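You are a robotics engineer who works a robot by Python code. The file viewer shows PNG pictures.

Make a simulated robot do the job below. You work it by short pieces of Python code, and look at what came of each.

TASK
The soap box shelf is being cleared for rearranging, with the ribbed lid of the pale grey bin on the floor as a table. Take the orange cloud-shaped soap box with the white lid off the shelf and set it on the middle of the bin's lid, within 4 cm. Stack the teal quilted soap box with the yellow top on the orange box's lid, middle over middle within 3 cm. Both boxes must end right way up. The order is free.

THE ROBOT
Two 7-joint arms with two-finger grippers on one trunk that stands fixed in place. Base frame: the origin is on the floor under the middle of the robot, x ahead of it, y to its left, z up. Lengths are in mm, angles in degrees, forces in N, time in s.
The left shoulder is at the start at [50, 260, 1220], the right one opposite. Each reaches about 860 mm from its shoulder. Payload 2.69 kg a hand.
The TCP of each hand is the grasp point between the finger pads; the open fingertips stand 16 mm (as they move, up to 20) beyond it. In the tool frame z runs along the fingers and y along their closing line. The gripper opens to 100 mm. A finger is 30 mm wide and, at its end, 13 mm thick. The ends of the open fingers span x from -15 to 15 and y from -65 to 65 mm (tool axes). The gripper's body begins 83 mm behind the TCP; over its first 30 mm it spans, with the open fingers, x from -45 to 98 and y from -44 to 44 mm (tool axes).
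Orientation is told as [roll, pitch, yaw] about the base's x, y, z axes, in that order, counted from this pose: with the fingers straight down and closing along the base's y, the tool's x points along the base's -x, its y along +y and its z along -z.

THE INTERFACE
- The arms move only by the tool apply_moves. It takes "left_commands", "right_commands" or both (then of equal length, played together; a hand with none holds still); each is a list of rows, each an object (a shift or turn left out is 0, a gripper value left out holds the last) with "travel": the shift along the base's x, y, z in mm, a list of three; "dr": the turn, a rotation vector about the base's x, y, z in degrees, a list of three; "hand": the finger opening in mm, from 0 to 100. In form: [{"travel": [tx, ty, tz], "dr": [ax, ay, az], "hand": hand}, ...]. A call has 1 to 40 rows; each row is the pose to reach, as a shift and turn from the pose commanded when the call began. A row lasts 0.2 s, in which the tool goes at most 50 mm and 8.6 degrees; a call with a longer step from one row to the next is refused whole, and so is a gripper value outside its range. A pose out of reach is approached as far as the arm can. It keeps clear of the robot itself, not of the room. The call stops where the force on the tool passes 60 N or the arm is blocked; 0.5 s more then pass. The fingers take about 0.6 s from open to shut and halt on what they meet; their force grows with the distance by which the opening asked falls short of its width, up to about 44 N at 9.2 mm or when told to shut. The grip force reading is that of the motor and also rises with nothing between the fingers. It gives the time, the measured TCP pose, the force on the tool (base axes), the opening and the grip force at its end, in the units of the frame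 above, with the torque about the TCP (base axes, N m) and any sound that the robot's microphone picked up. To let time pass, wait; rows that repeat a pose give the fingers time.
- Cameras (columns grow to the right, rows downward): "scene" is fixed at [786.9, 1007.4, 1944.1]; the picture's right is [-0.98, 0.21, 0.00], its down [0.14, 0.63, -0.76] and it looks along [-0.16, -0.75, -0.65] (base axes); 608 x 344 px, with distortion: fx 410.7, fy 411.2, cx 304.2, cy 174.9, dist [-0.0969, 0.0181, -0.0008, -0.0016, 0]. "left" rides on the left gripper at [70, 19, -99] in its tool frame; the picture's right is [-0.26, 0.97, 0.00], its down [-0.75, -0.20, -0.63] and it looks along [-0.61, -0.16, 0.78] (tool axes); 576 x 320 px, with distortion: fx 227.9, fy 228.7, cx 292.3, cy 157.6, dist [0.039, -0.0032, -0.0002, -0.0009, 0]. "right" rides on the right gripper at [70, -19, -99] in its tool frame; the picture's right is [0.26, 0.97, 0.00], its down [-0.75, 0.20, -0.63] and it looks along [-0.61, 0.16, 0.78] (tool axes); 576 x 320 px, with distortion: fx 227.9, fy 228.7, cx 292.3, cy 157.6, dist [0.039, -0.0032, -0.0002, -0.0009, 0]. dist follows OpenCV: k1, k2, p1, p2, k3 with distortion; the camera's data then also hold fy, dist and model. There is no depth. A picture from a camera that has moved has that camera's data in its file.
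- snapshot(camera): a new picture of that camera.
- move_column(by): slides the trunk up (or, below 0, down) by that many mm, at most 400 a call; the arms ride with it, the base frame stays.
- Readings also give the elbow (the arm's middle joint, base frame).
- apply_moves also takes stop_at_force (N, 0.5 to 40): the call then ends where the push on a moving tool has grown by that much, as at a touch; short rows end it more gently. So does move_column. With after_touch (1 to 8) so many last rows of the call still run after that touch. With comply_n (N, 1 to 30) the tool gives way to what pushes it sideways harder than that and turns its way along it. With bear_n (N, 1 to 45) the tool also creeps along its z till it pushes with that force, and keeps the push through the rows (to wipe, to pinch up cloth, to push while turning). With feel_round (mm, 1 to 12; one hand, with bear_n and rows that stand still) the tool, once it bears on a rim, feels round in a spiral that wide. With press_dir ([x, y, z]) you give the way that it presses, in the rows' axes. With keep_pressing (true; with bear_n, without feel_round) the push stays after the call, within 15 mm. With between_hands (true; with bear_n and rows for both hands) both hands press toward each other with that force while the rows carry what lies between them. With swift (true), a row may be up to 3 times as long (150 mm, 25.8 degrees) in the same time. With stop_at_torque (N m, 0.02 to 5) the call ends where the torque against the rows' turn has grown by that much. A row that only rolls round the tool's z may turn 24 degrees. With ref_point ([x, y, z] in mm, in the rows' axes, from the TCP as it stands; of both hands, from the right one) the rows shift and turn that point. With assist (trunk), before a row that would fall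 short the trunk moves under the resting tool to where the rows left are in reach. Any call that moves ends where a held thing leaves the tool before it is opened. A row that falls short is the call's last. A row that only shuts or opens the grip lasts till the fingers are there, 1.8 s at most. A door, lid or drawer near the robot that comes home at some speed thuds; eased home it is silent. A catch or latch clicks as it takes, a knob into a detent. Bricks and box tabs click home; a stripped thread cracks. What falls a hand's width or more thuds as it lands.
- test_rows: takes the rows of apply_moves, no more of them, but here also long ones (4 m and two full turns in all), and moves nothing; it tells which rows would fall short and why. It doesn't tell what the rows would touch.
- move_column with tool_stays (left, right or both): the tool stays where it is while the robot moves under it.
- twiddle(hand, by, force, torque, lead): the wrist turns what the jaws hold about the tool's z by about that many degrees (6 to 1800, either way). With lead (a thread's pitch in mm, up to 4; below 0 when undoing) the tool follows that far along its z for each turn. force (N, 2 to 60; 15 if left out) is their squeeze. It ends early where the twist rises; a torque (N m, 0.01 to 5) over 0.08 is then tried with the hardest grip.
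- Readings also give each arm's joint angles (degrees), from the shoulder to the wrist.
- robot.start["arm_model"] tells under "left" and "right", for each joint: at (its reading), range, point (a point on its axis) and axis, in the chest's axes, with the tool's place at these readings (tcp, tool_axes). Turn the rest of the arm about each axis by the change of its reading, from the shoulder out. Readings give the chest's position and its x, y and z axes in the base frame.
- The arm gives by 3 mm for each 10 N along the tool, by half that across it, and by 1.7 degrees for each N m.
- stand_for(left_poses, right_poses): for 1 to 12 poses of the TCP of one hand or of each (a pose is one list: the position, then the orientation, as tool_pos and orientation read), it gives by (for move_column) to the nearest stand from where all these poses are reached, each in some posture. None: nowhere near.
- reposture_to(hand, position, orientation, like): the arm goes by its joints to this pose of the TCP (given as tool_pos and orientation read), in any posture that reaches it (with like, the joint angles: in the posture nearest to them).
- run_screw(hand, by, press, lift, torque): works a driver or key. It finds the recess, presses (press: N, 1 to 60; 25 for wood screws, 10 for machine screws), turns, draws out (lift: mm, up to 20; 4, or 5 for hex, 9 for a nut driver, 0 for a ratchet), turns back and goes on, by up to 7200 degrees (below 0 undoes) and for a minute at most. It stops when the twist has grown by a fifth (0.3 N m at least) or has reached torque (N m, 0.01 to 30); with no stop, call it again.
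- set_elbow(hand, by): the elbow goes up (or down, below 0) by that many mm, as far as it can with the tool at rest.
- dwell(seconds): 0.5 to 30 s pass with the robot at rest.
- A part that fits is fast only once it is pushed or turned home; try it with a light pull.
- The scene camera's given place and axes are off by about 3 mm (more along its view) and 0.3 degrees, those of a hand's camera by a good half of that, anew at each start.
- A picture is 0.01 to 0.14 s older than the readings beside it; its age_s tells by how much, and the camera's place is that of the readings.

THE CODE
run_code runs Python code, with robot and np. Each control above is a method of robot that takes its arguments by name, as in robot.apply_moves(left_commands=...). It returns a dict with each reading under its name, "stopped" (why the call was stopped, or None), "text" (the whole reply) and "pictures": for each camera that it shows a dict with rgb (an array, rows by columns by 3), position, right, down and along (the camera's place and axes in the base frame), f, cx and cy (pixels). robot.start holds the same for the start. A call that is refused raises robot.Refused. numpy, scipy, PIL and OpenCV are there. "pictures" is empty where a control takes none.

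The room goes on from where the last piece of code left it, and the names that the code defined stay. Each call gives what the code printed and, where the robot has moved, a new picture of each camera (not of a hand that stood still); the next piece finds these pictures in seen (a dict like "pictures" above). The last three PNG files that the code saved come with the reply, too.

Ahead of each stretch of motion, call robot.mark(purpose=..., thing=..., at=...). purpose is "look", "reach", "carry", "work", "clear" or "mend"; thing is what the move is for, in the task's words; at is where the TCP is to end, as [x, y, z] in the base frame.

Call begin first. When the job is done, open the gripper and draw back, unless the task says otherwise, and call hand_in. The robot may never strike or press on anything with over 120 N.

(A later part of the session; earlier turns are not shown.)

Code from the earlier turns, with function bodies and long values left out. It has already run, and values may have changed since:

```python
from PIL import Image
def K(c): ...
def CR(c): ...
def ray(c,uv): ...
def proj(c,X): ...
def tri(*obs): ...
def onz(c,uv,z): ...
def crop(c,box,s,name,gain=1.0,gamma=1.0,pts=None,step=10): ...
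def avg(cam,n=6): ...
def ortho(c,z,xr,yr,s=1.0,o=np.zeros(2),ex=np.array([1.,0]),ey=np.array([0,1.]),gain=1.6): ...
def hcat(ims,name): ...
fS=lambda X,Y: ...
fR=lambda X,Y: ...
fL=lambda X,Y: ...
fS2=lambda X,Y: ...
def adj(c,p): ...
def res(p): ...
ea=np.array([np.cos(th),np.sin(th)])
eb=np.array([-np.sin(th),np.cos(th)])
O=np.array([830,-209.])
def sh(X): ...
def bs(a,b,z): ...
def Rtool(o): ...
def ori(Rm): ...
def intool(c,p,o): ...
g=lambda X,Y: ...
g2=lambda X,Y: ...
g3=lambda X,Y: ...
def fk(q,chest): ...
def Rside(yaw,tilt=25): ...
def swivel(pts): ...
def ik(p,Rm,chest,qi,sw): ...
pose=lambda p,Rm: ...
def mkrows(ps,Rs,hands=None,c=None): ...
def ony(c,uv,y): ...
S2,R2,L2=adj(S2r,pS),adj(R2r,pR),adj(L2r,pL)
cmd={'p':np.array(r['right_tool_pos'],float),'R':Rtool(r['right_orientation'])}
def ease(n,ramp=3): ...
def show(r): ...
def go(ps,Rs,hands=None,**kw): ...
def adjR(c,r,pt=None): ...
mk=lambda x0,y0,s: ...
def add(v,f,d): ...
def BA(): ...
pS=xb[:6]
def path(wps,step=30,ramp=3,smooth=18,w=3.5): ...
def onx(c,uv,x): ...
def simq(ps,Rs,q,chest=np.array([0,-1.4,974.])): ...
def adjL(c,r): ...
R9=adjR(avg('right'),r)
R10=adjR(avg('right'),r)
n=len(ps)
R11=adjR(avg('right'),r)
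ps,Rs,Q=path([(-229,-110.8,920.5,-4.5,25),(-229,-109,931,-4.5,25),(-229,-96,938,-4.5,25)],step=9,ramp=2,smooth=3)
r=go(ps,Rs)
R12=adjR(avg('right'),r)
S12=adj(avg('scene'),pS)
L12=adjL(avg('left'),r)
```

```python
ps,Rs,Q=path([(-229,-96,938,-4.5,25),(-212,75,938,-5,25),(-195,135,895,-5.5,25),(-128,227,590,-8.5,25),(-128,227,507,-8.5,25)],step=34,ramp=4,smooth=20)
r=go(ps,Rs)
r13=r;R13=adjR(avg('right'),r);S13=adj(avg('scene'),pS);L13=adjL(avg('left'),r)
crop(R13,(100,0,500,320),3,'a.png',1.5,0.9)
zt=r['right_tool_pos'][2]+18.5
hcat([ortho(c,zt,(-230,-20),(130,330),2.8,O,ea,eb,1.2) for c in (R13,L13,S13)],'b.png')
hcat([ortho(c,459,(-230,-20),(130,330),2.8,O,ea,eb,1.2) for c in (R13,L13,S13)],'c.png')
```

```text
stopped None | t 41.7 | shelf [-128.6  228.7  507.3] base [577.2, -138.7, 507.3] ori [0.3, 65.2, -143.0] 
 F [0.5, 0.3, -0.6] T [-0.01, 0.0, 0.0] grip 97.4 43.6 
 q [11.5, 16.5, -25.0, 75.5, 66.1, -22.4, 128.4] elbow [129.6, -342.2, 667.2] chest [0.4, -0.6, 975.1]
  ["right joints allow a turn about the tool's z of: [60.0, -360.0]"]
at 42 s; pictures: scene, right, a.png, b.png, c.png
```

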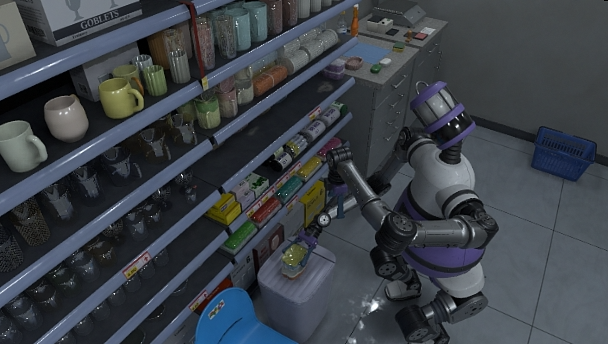

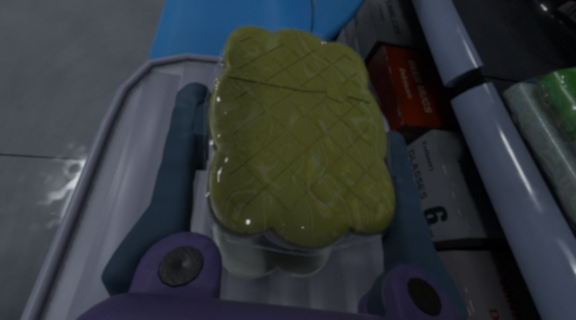

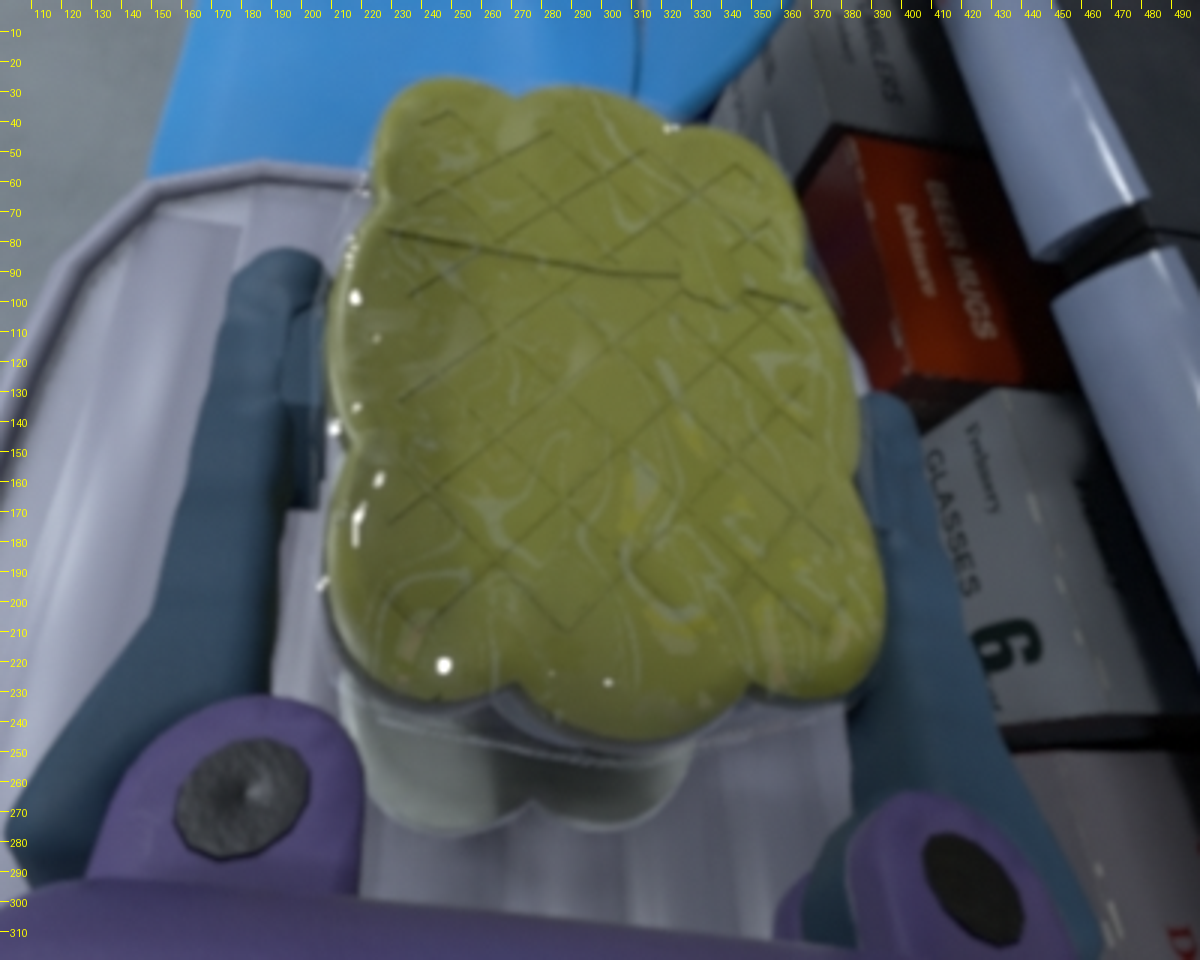

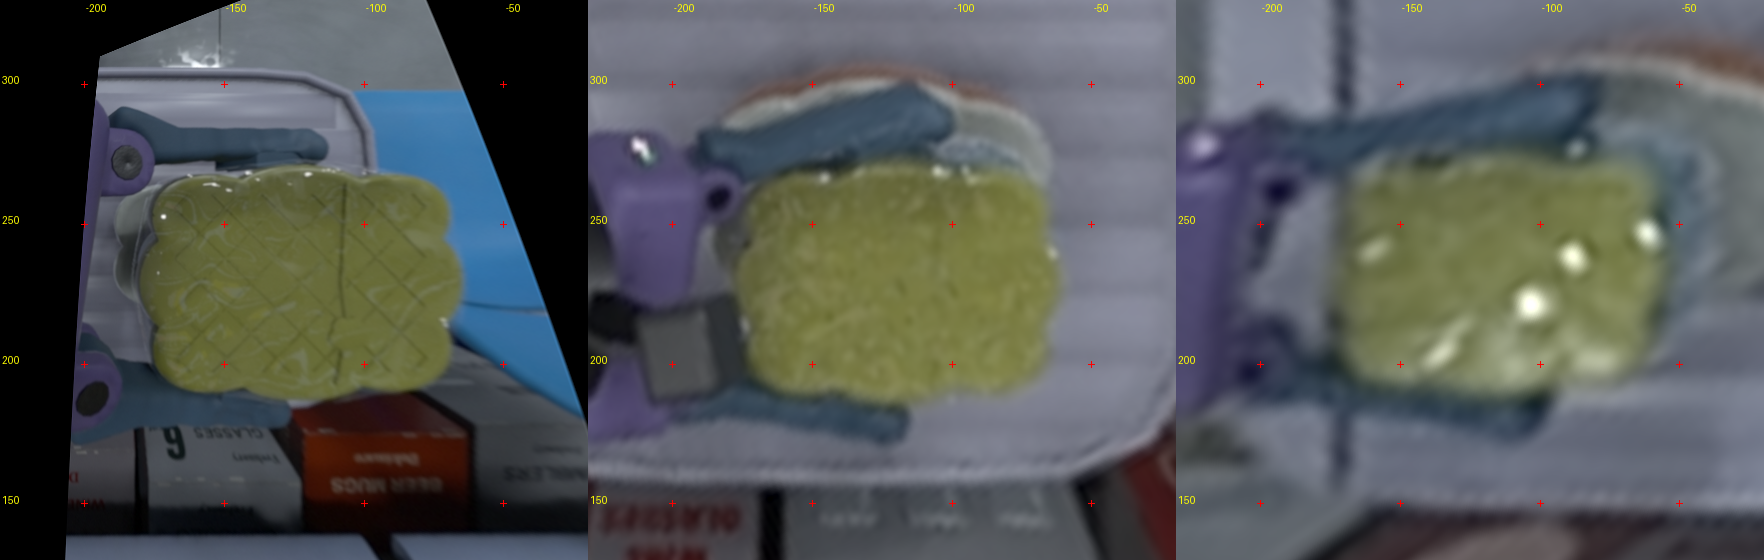

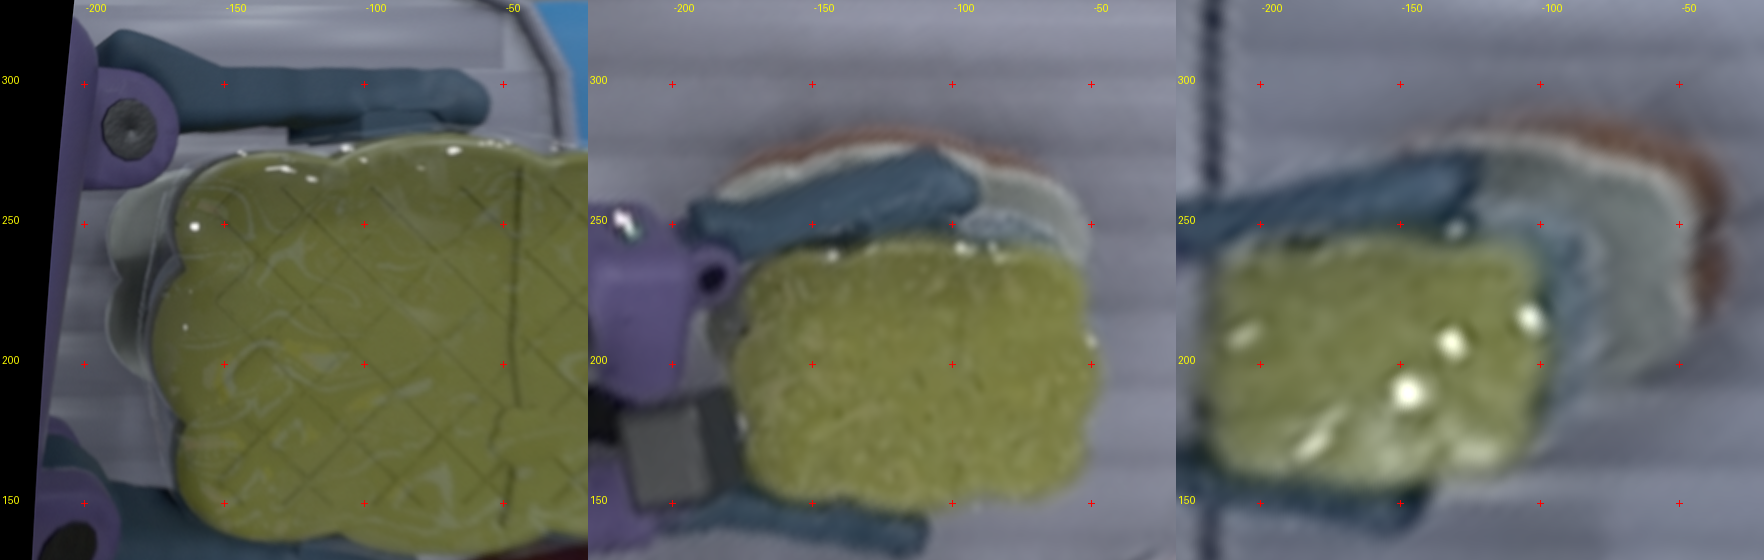

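```python
dz=np.cumsum([4,4,4,3,2.5,2]+[1.3]*12)
p0=cmd['p'].copy()
r=go([p0-[0,0,d] for d in dz],[cmd['R']]*len(dz),stop_at_force=3)
R14=adjR(avg('right'),r)
hcat([crop(c,(150,0,450,300),3,'b.png',1.5,0.9) for c in(R13,R14)],'a.png')
crop(adj(avg('scene'),pS),(250,210,350,310),8,'b.png',1.4,0.9)
```

```text
stopped stopped in row 10 (right hand): the force on the tool changed by as much as was asked; the commanded pose now lies on the row's line, as far along as the tool got | t 44.2 | shelf [-128.1  228.   486. ] base [578.1, -138.8, 486.0] ori [0.3, 65.2, -143.0] 
 F [0.1, -0.8, -0.1] T [0.03, -0.02, 0.01] grip 97.4 43.9 
 q [12.5, 15.8, -26.3, 70.5, 74.9, -20.1, 119.1] elbow [134.9, -341.5, 667.2] chest [0.3, -0.6, 975.1]
  ["right joints allow a turn about the tool's z of: [70.0, -360.0]", "stopped in row 10 (right hand): the force on the tool changed by as much as was asked; the commanded pose now lies on the row's line, as far along as the tool got"]
at 44 s; pictures: scene, right, a.png, b.png
```

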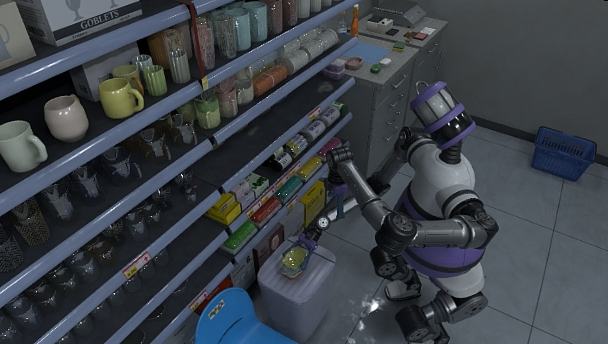

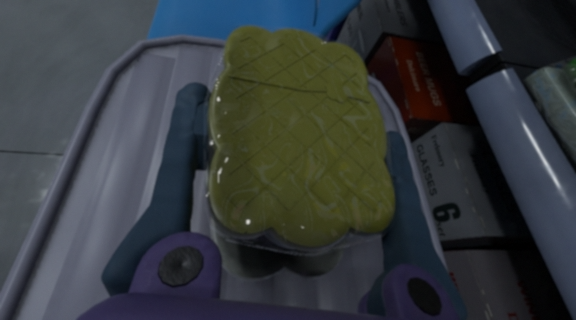

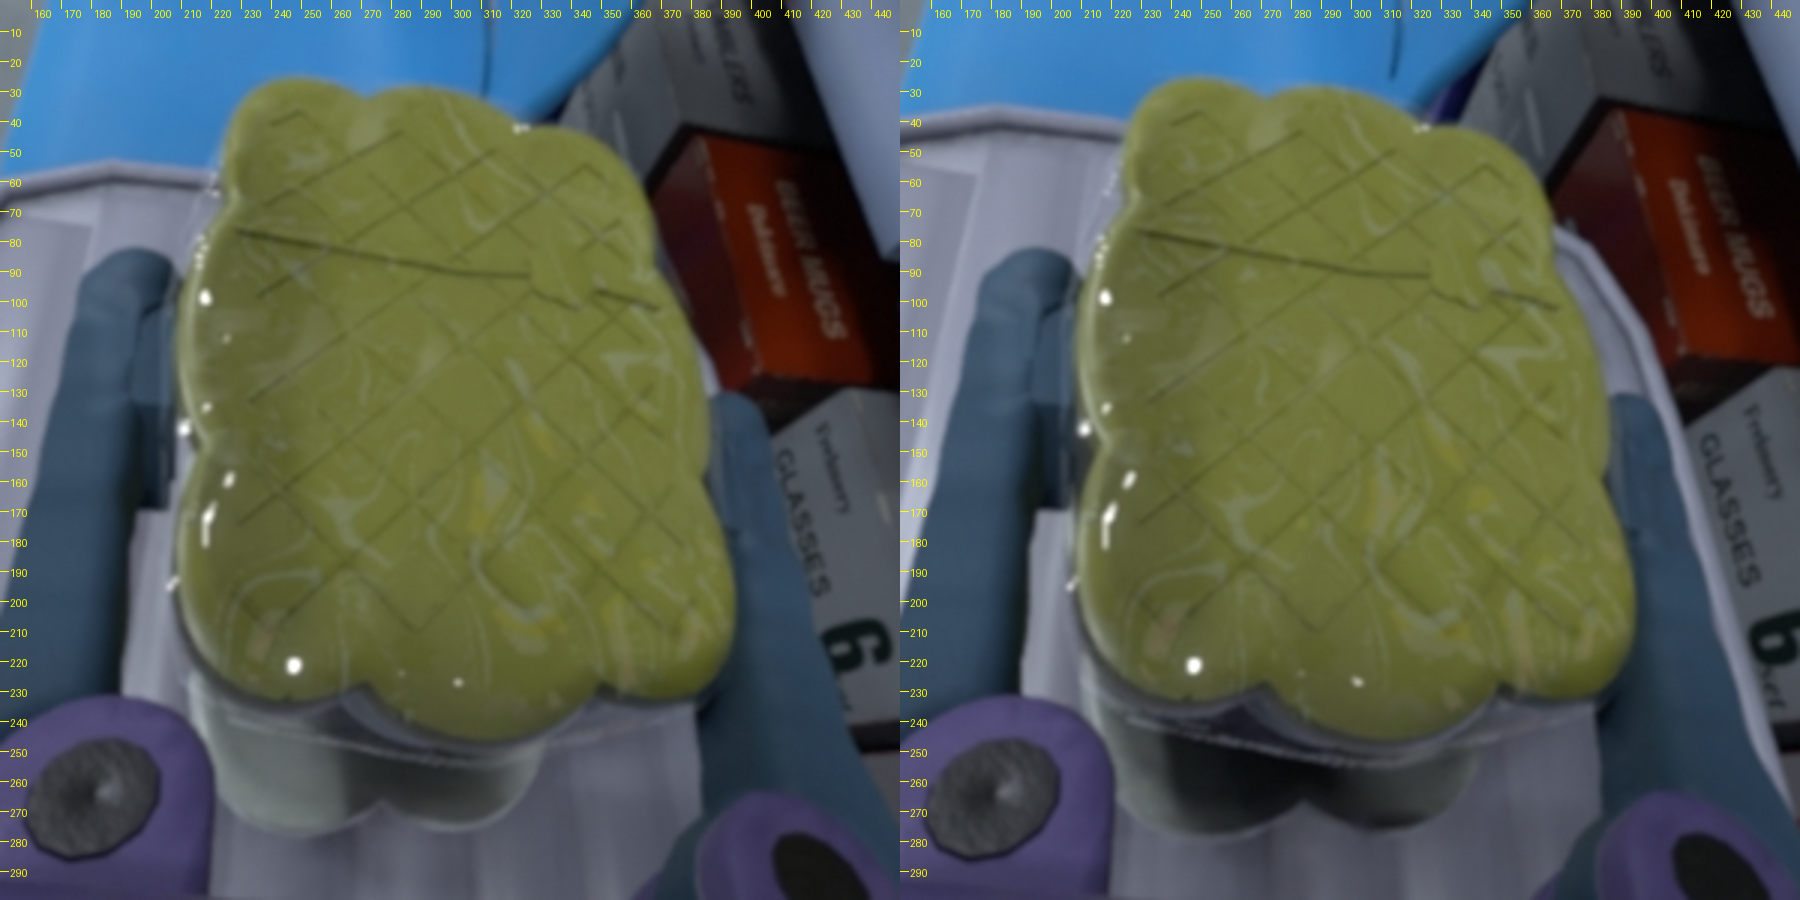

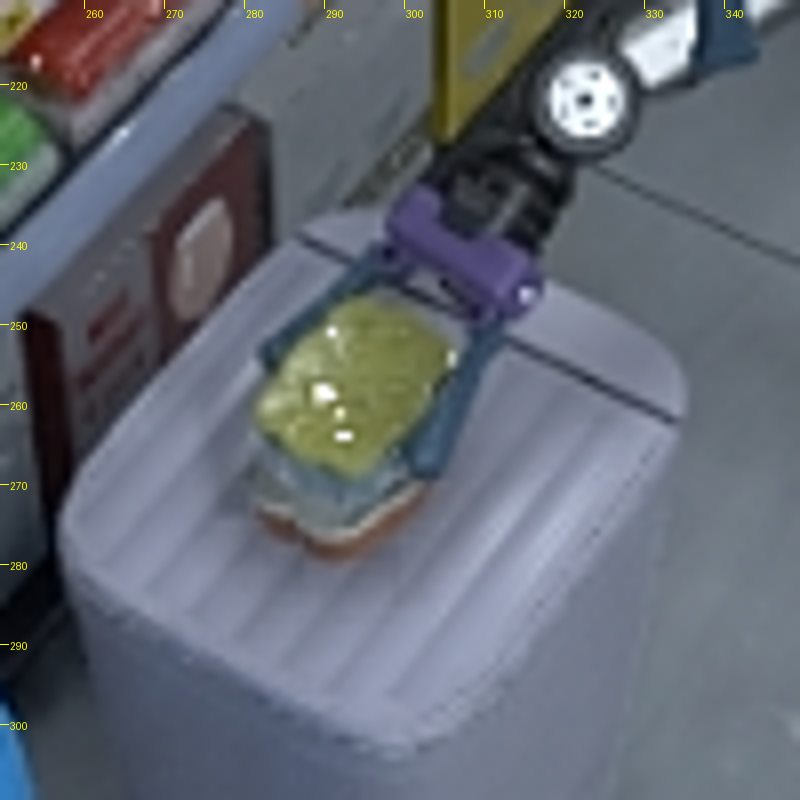

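```python
a,b,z=sh(cmd['p'])
ps,Rs,Q=path([(a,b,z,-8.1,25),(a-48,b+1,z+4,-8.1,25),(a-115,b+8,z+95,-8.1,25)],step=20,ramp=4,smooth=9)
robot.mark(purpose='clear',thing='teal quilted soap box',at=[float(v) for v in ps[-1]])
r=go([cmd['p'].copy()]*2+ps,[cmd['R']]*2+Rs,[100]*(len(ps)+2))
R15=adjR(avg('right'),r);S15=adj(avg('scene'),pS);L15=adjL(avg('left'),r)
hcat([ortho(c,504,(-230,-20),(130,330),2.8,O,ea,eb,1.2) for c in (R15,L15)]+[ortho(L15,459,(-230,-20),(130,330),2.8,O,ea,eb,1.2)],'a.png')
hcat([crop(R15,(190,0,390,200),4,'b.png',1.5,0.9),crop(S15,(250,210,350,310),8,'b.png',1.4,0.9)],'b.png')
d=np.abs(S15['rgb']*S2['rgb'].mean()/S15['rgb'].mean()-S2['rgb']).max(2)
Image.fromarray(np.clip(d*4,0,255).astype(np.uint8)).resize((1216,688)).save('c.png')
```

```text
stopped None | t 47.6 | shelf [-241.8  236.   579.2] base [492.1, -213.7, 579.2] ori [-0.8, 64.8, -143.5] 
 F [-0.1, -0.4, 0.2] T [-0.01, 0.0, 0.01] grip 100.1 0.1 
 q [-6.3, 30.1, -13.8, 104.1, 61.9, -30.6, 141.5] elbow [38.6, -420.9, 686.9] chest [0.3, -0.6, 975.1]
  ["right joints allow a turn about the tool's z of: [50.0, -360.0]"]
at 48 s; pictures: scene, right, a.png, b.png, c.png
```

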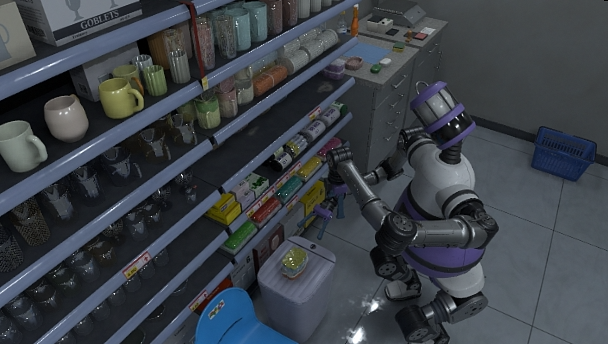

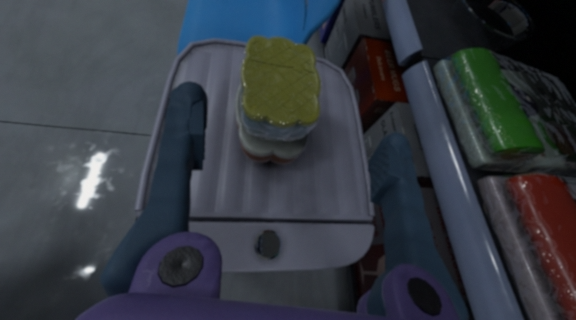

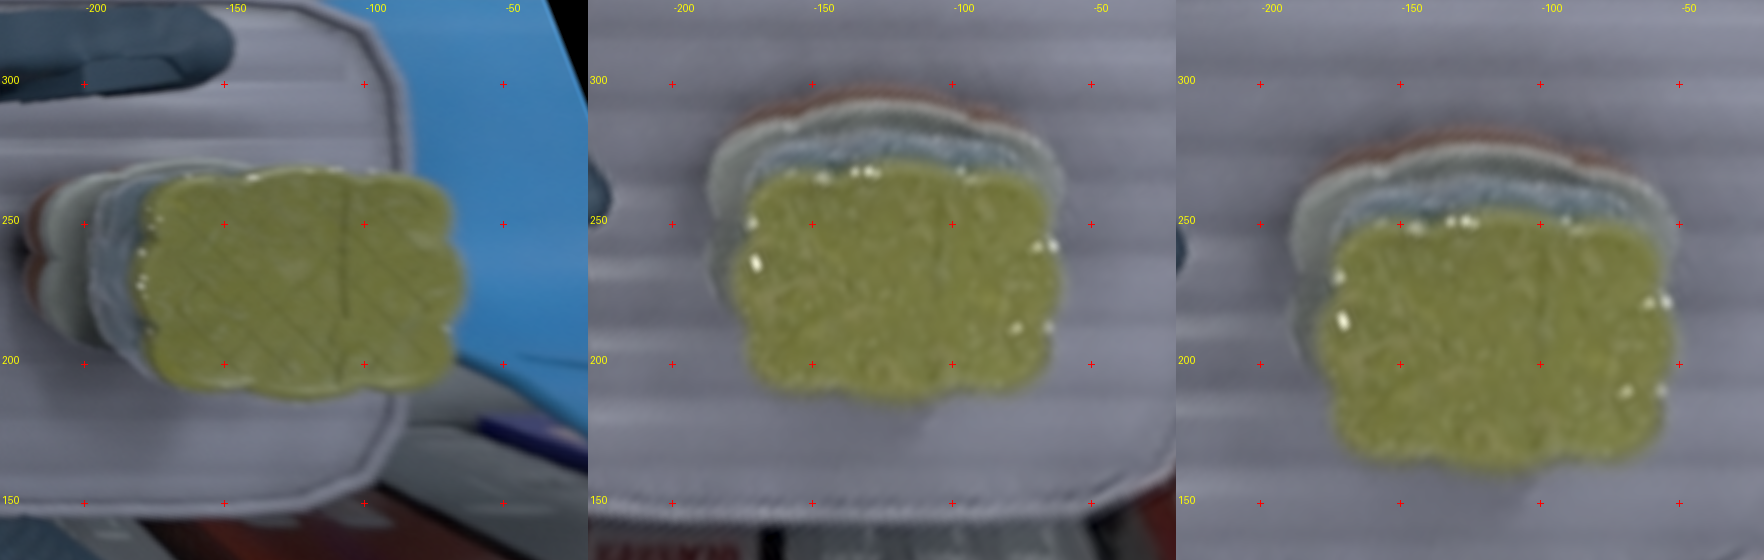

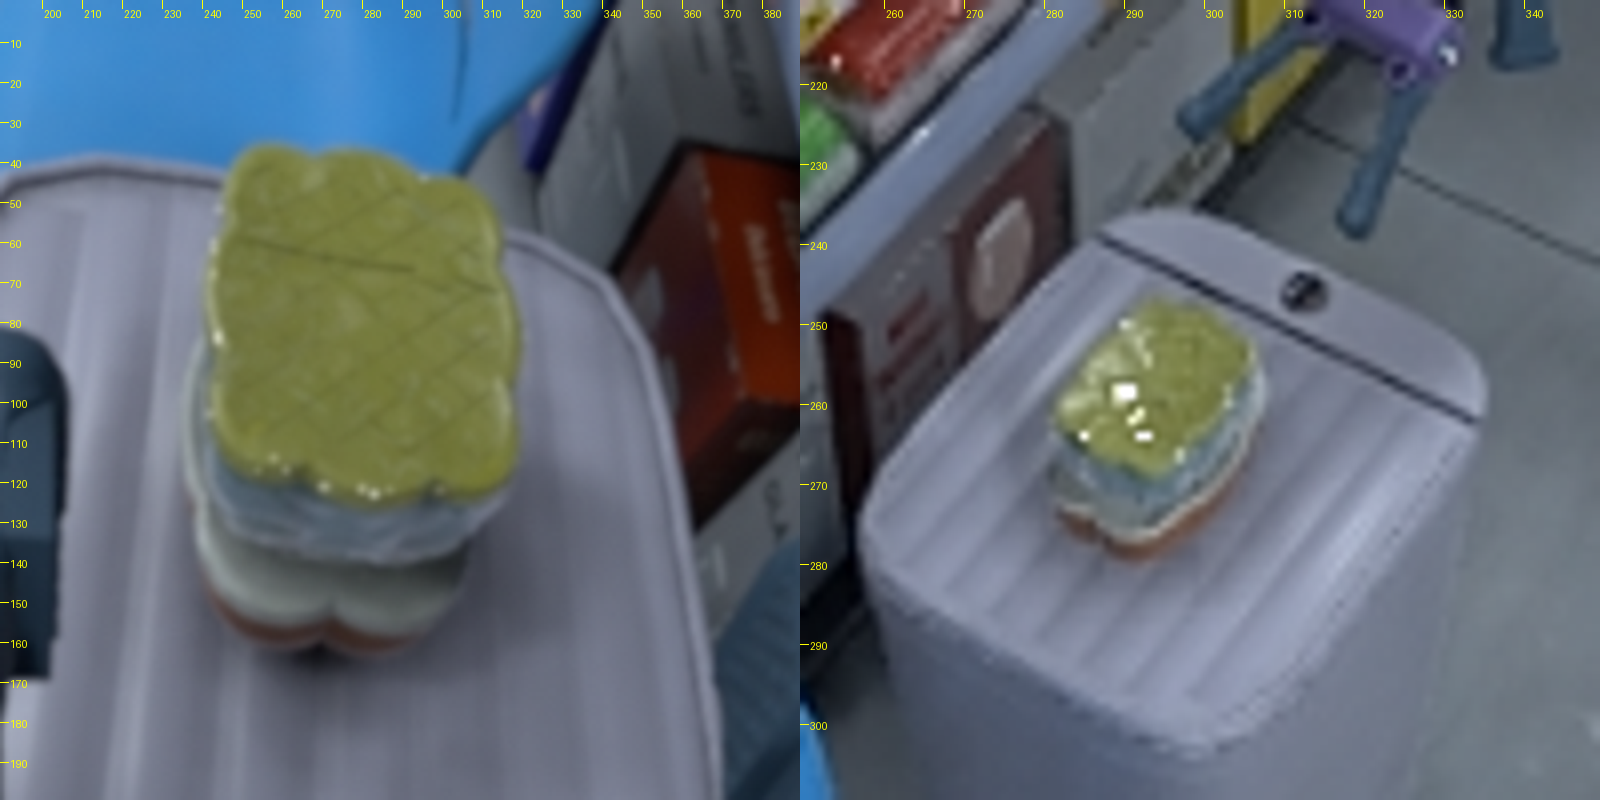

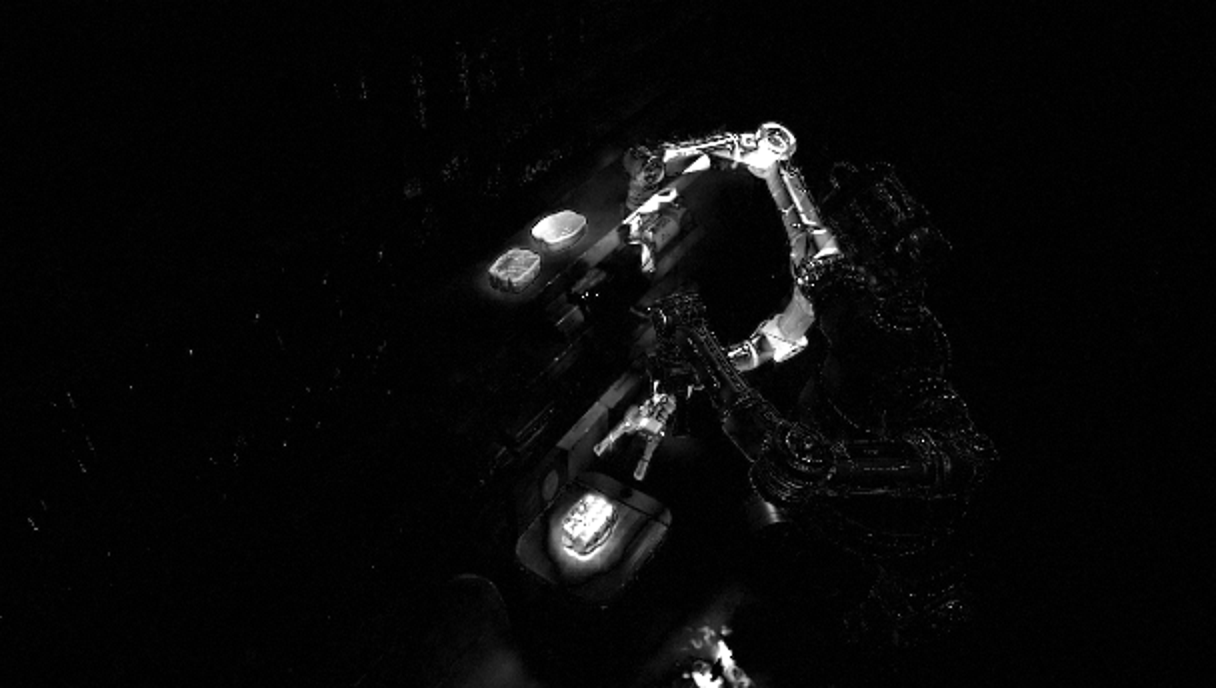

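Request:
hand_in()

```text
Handed in.
```

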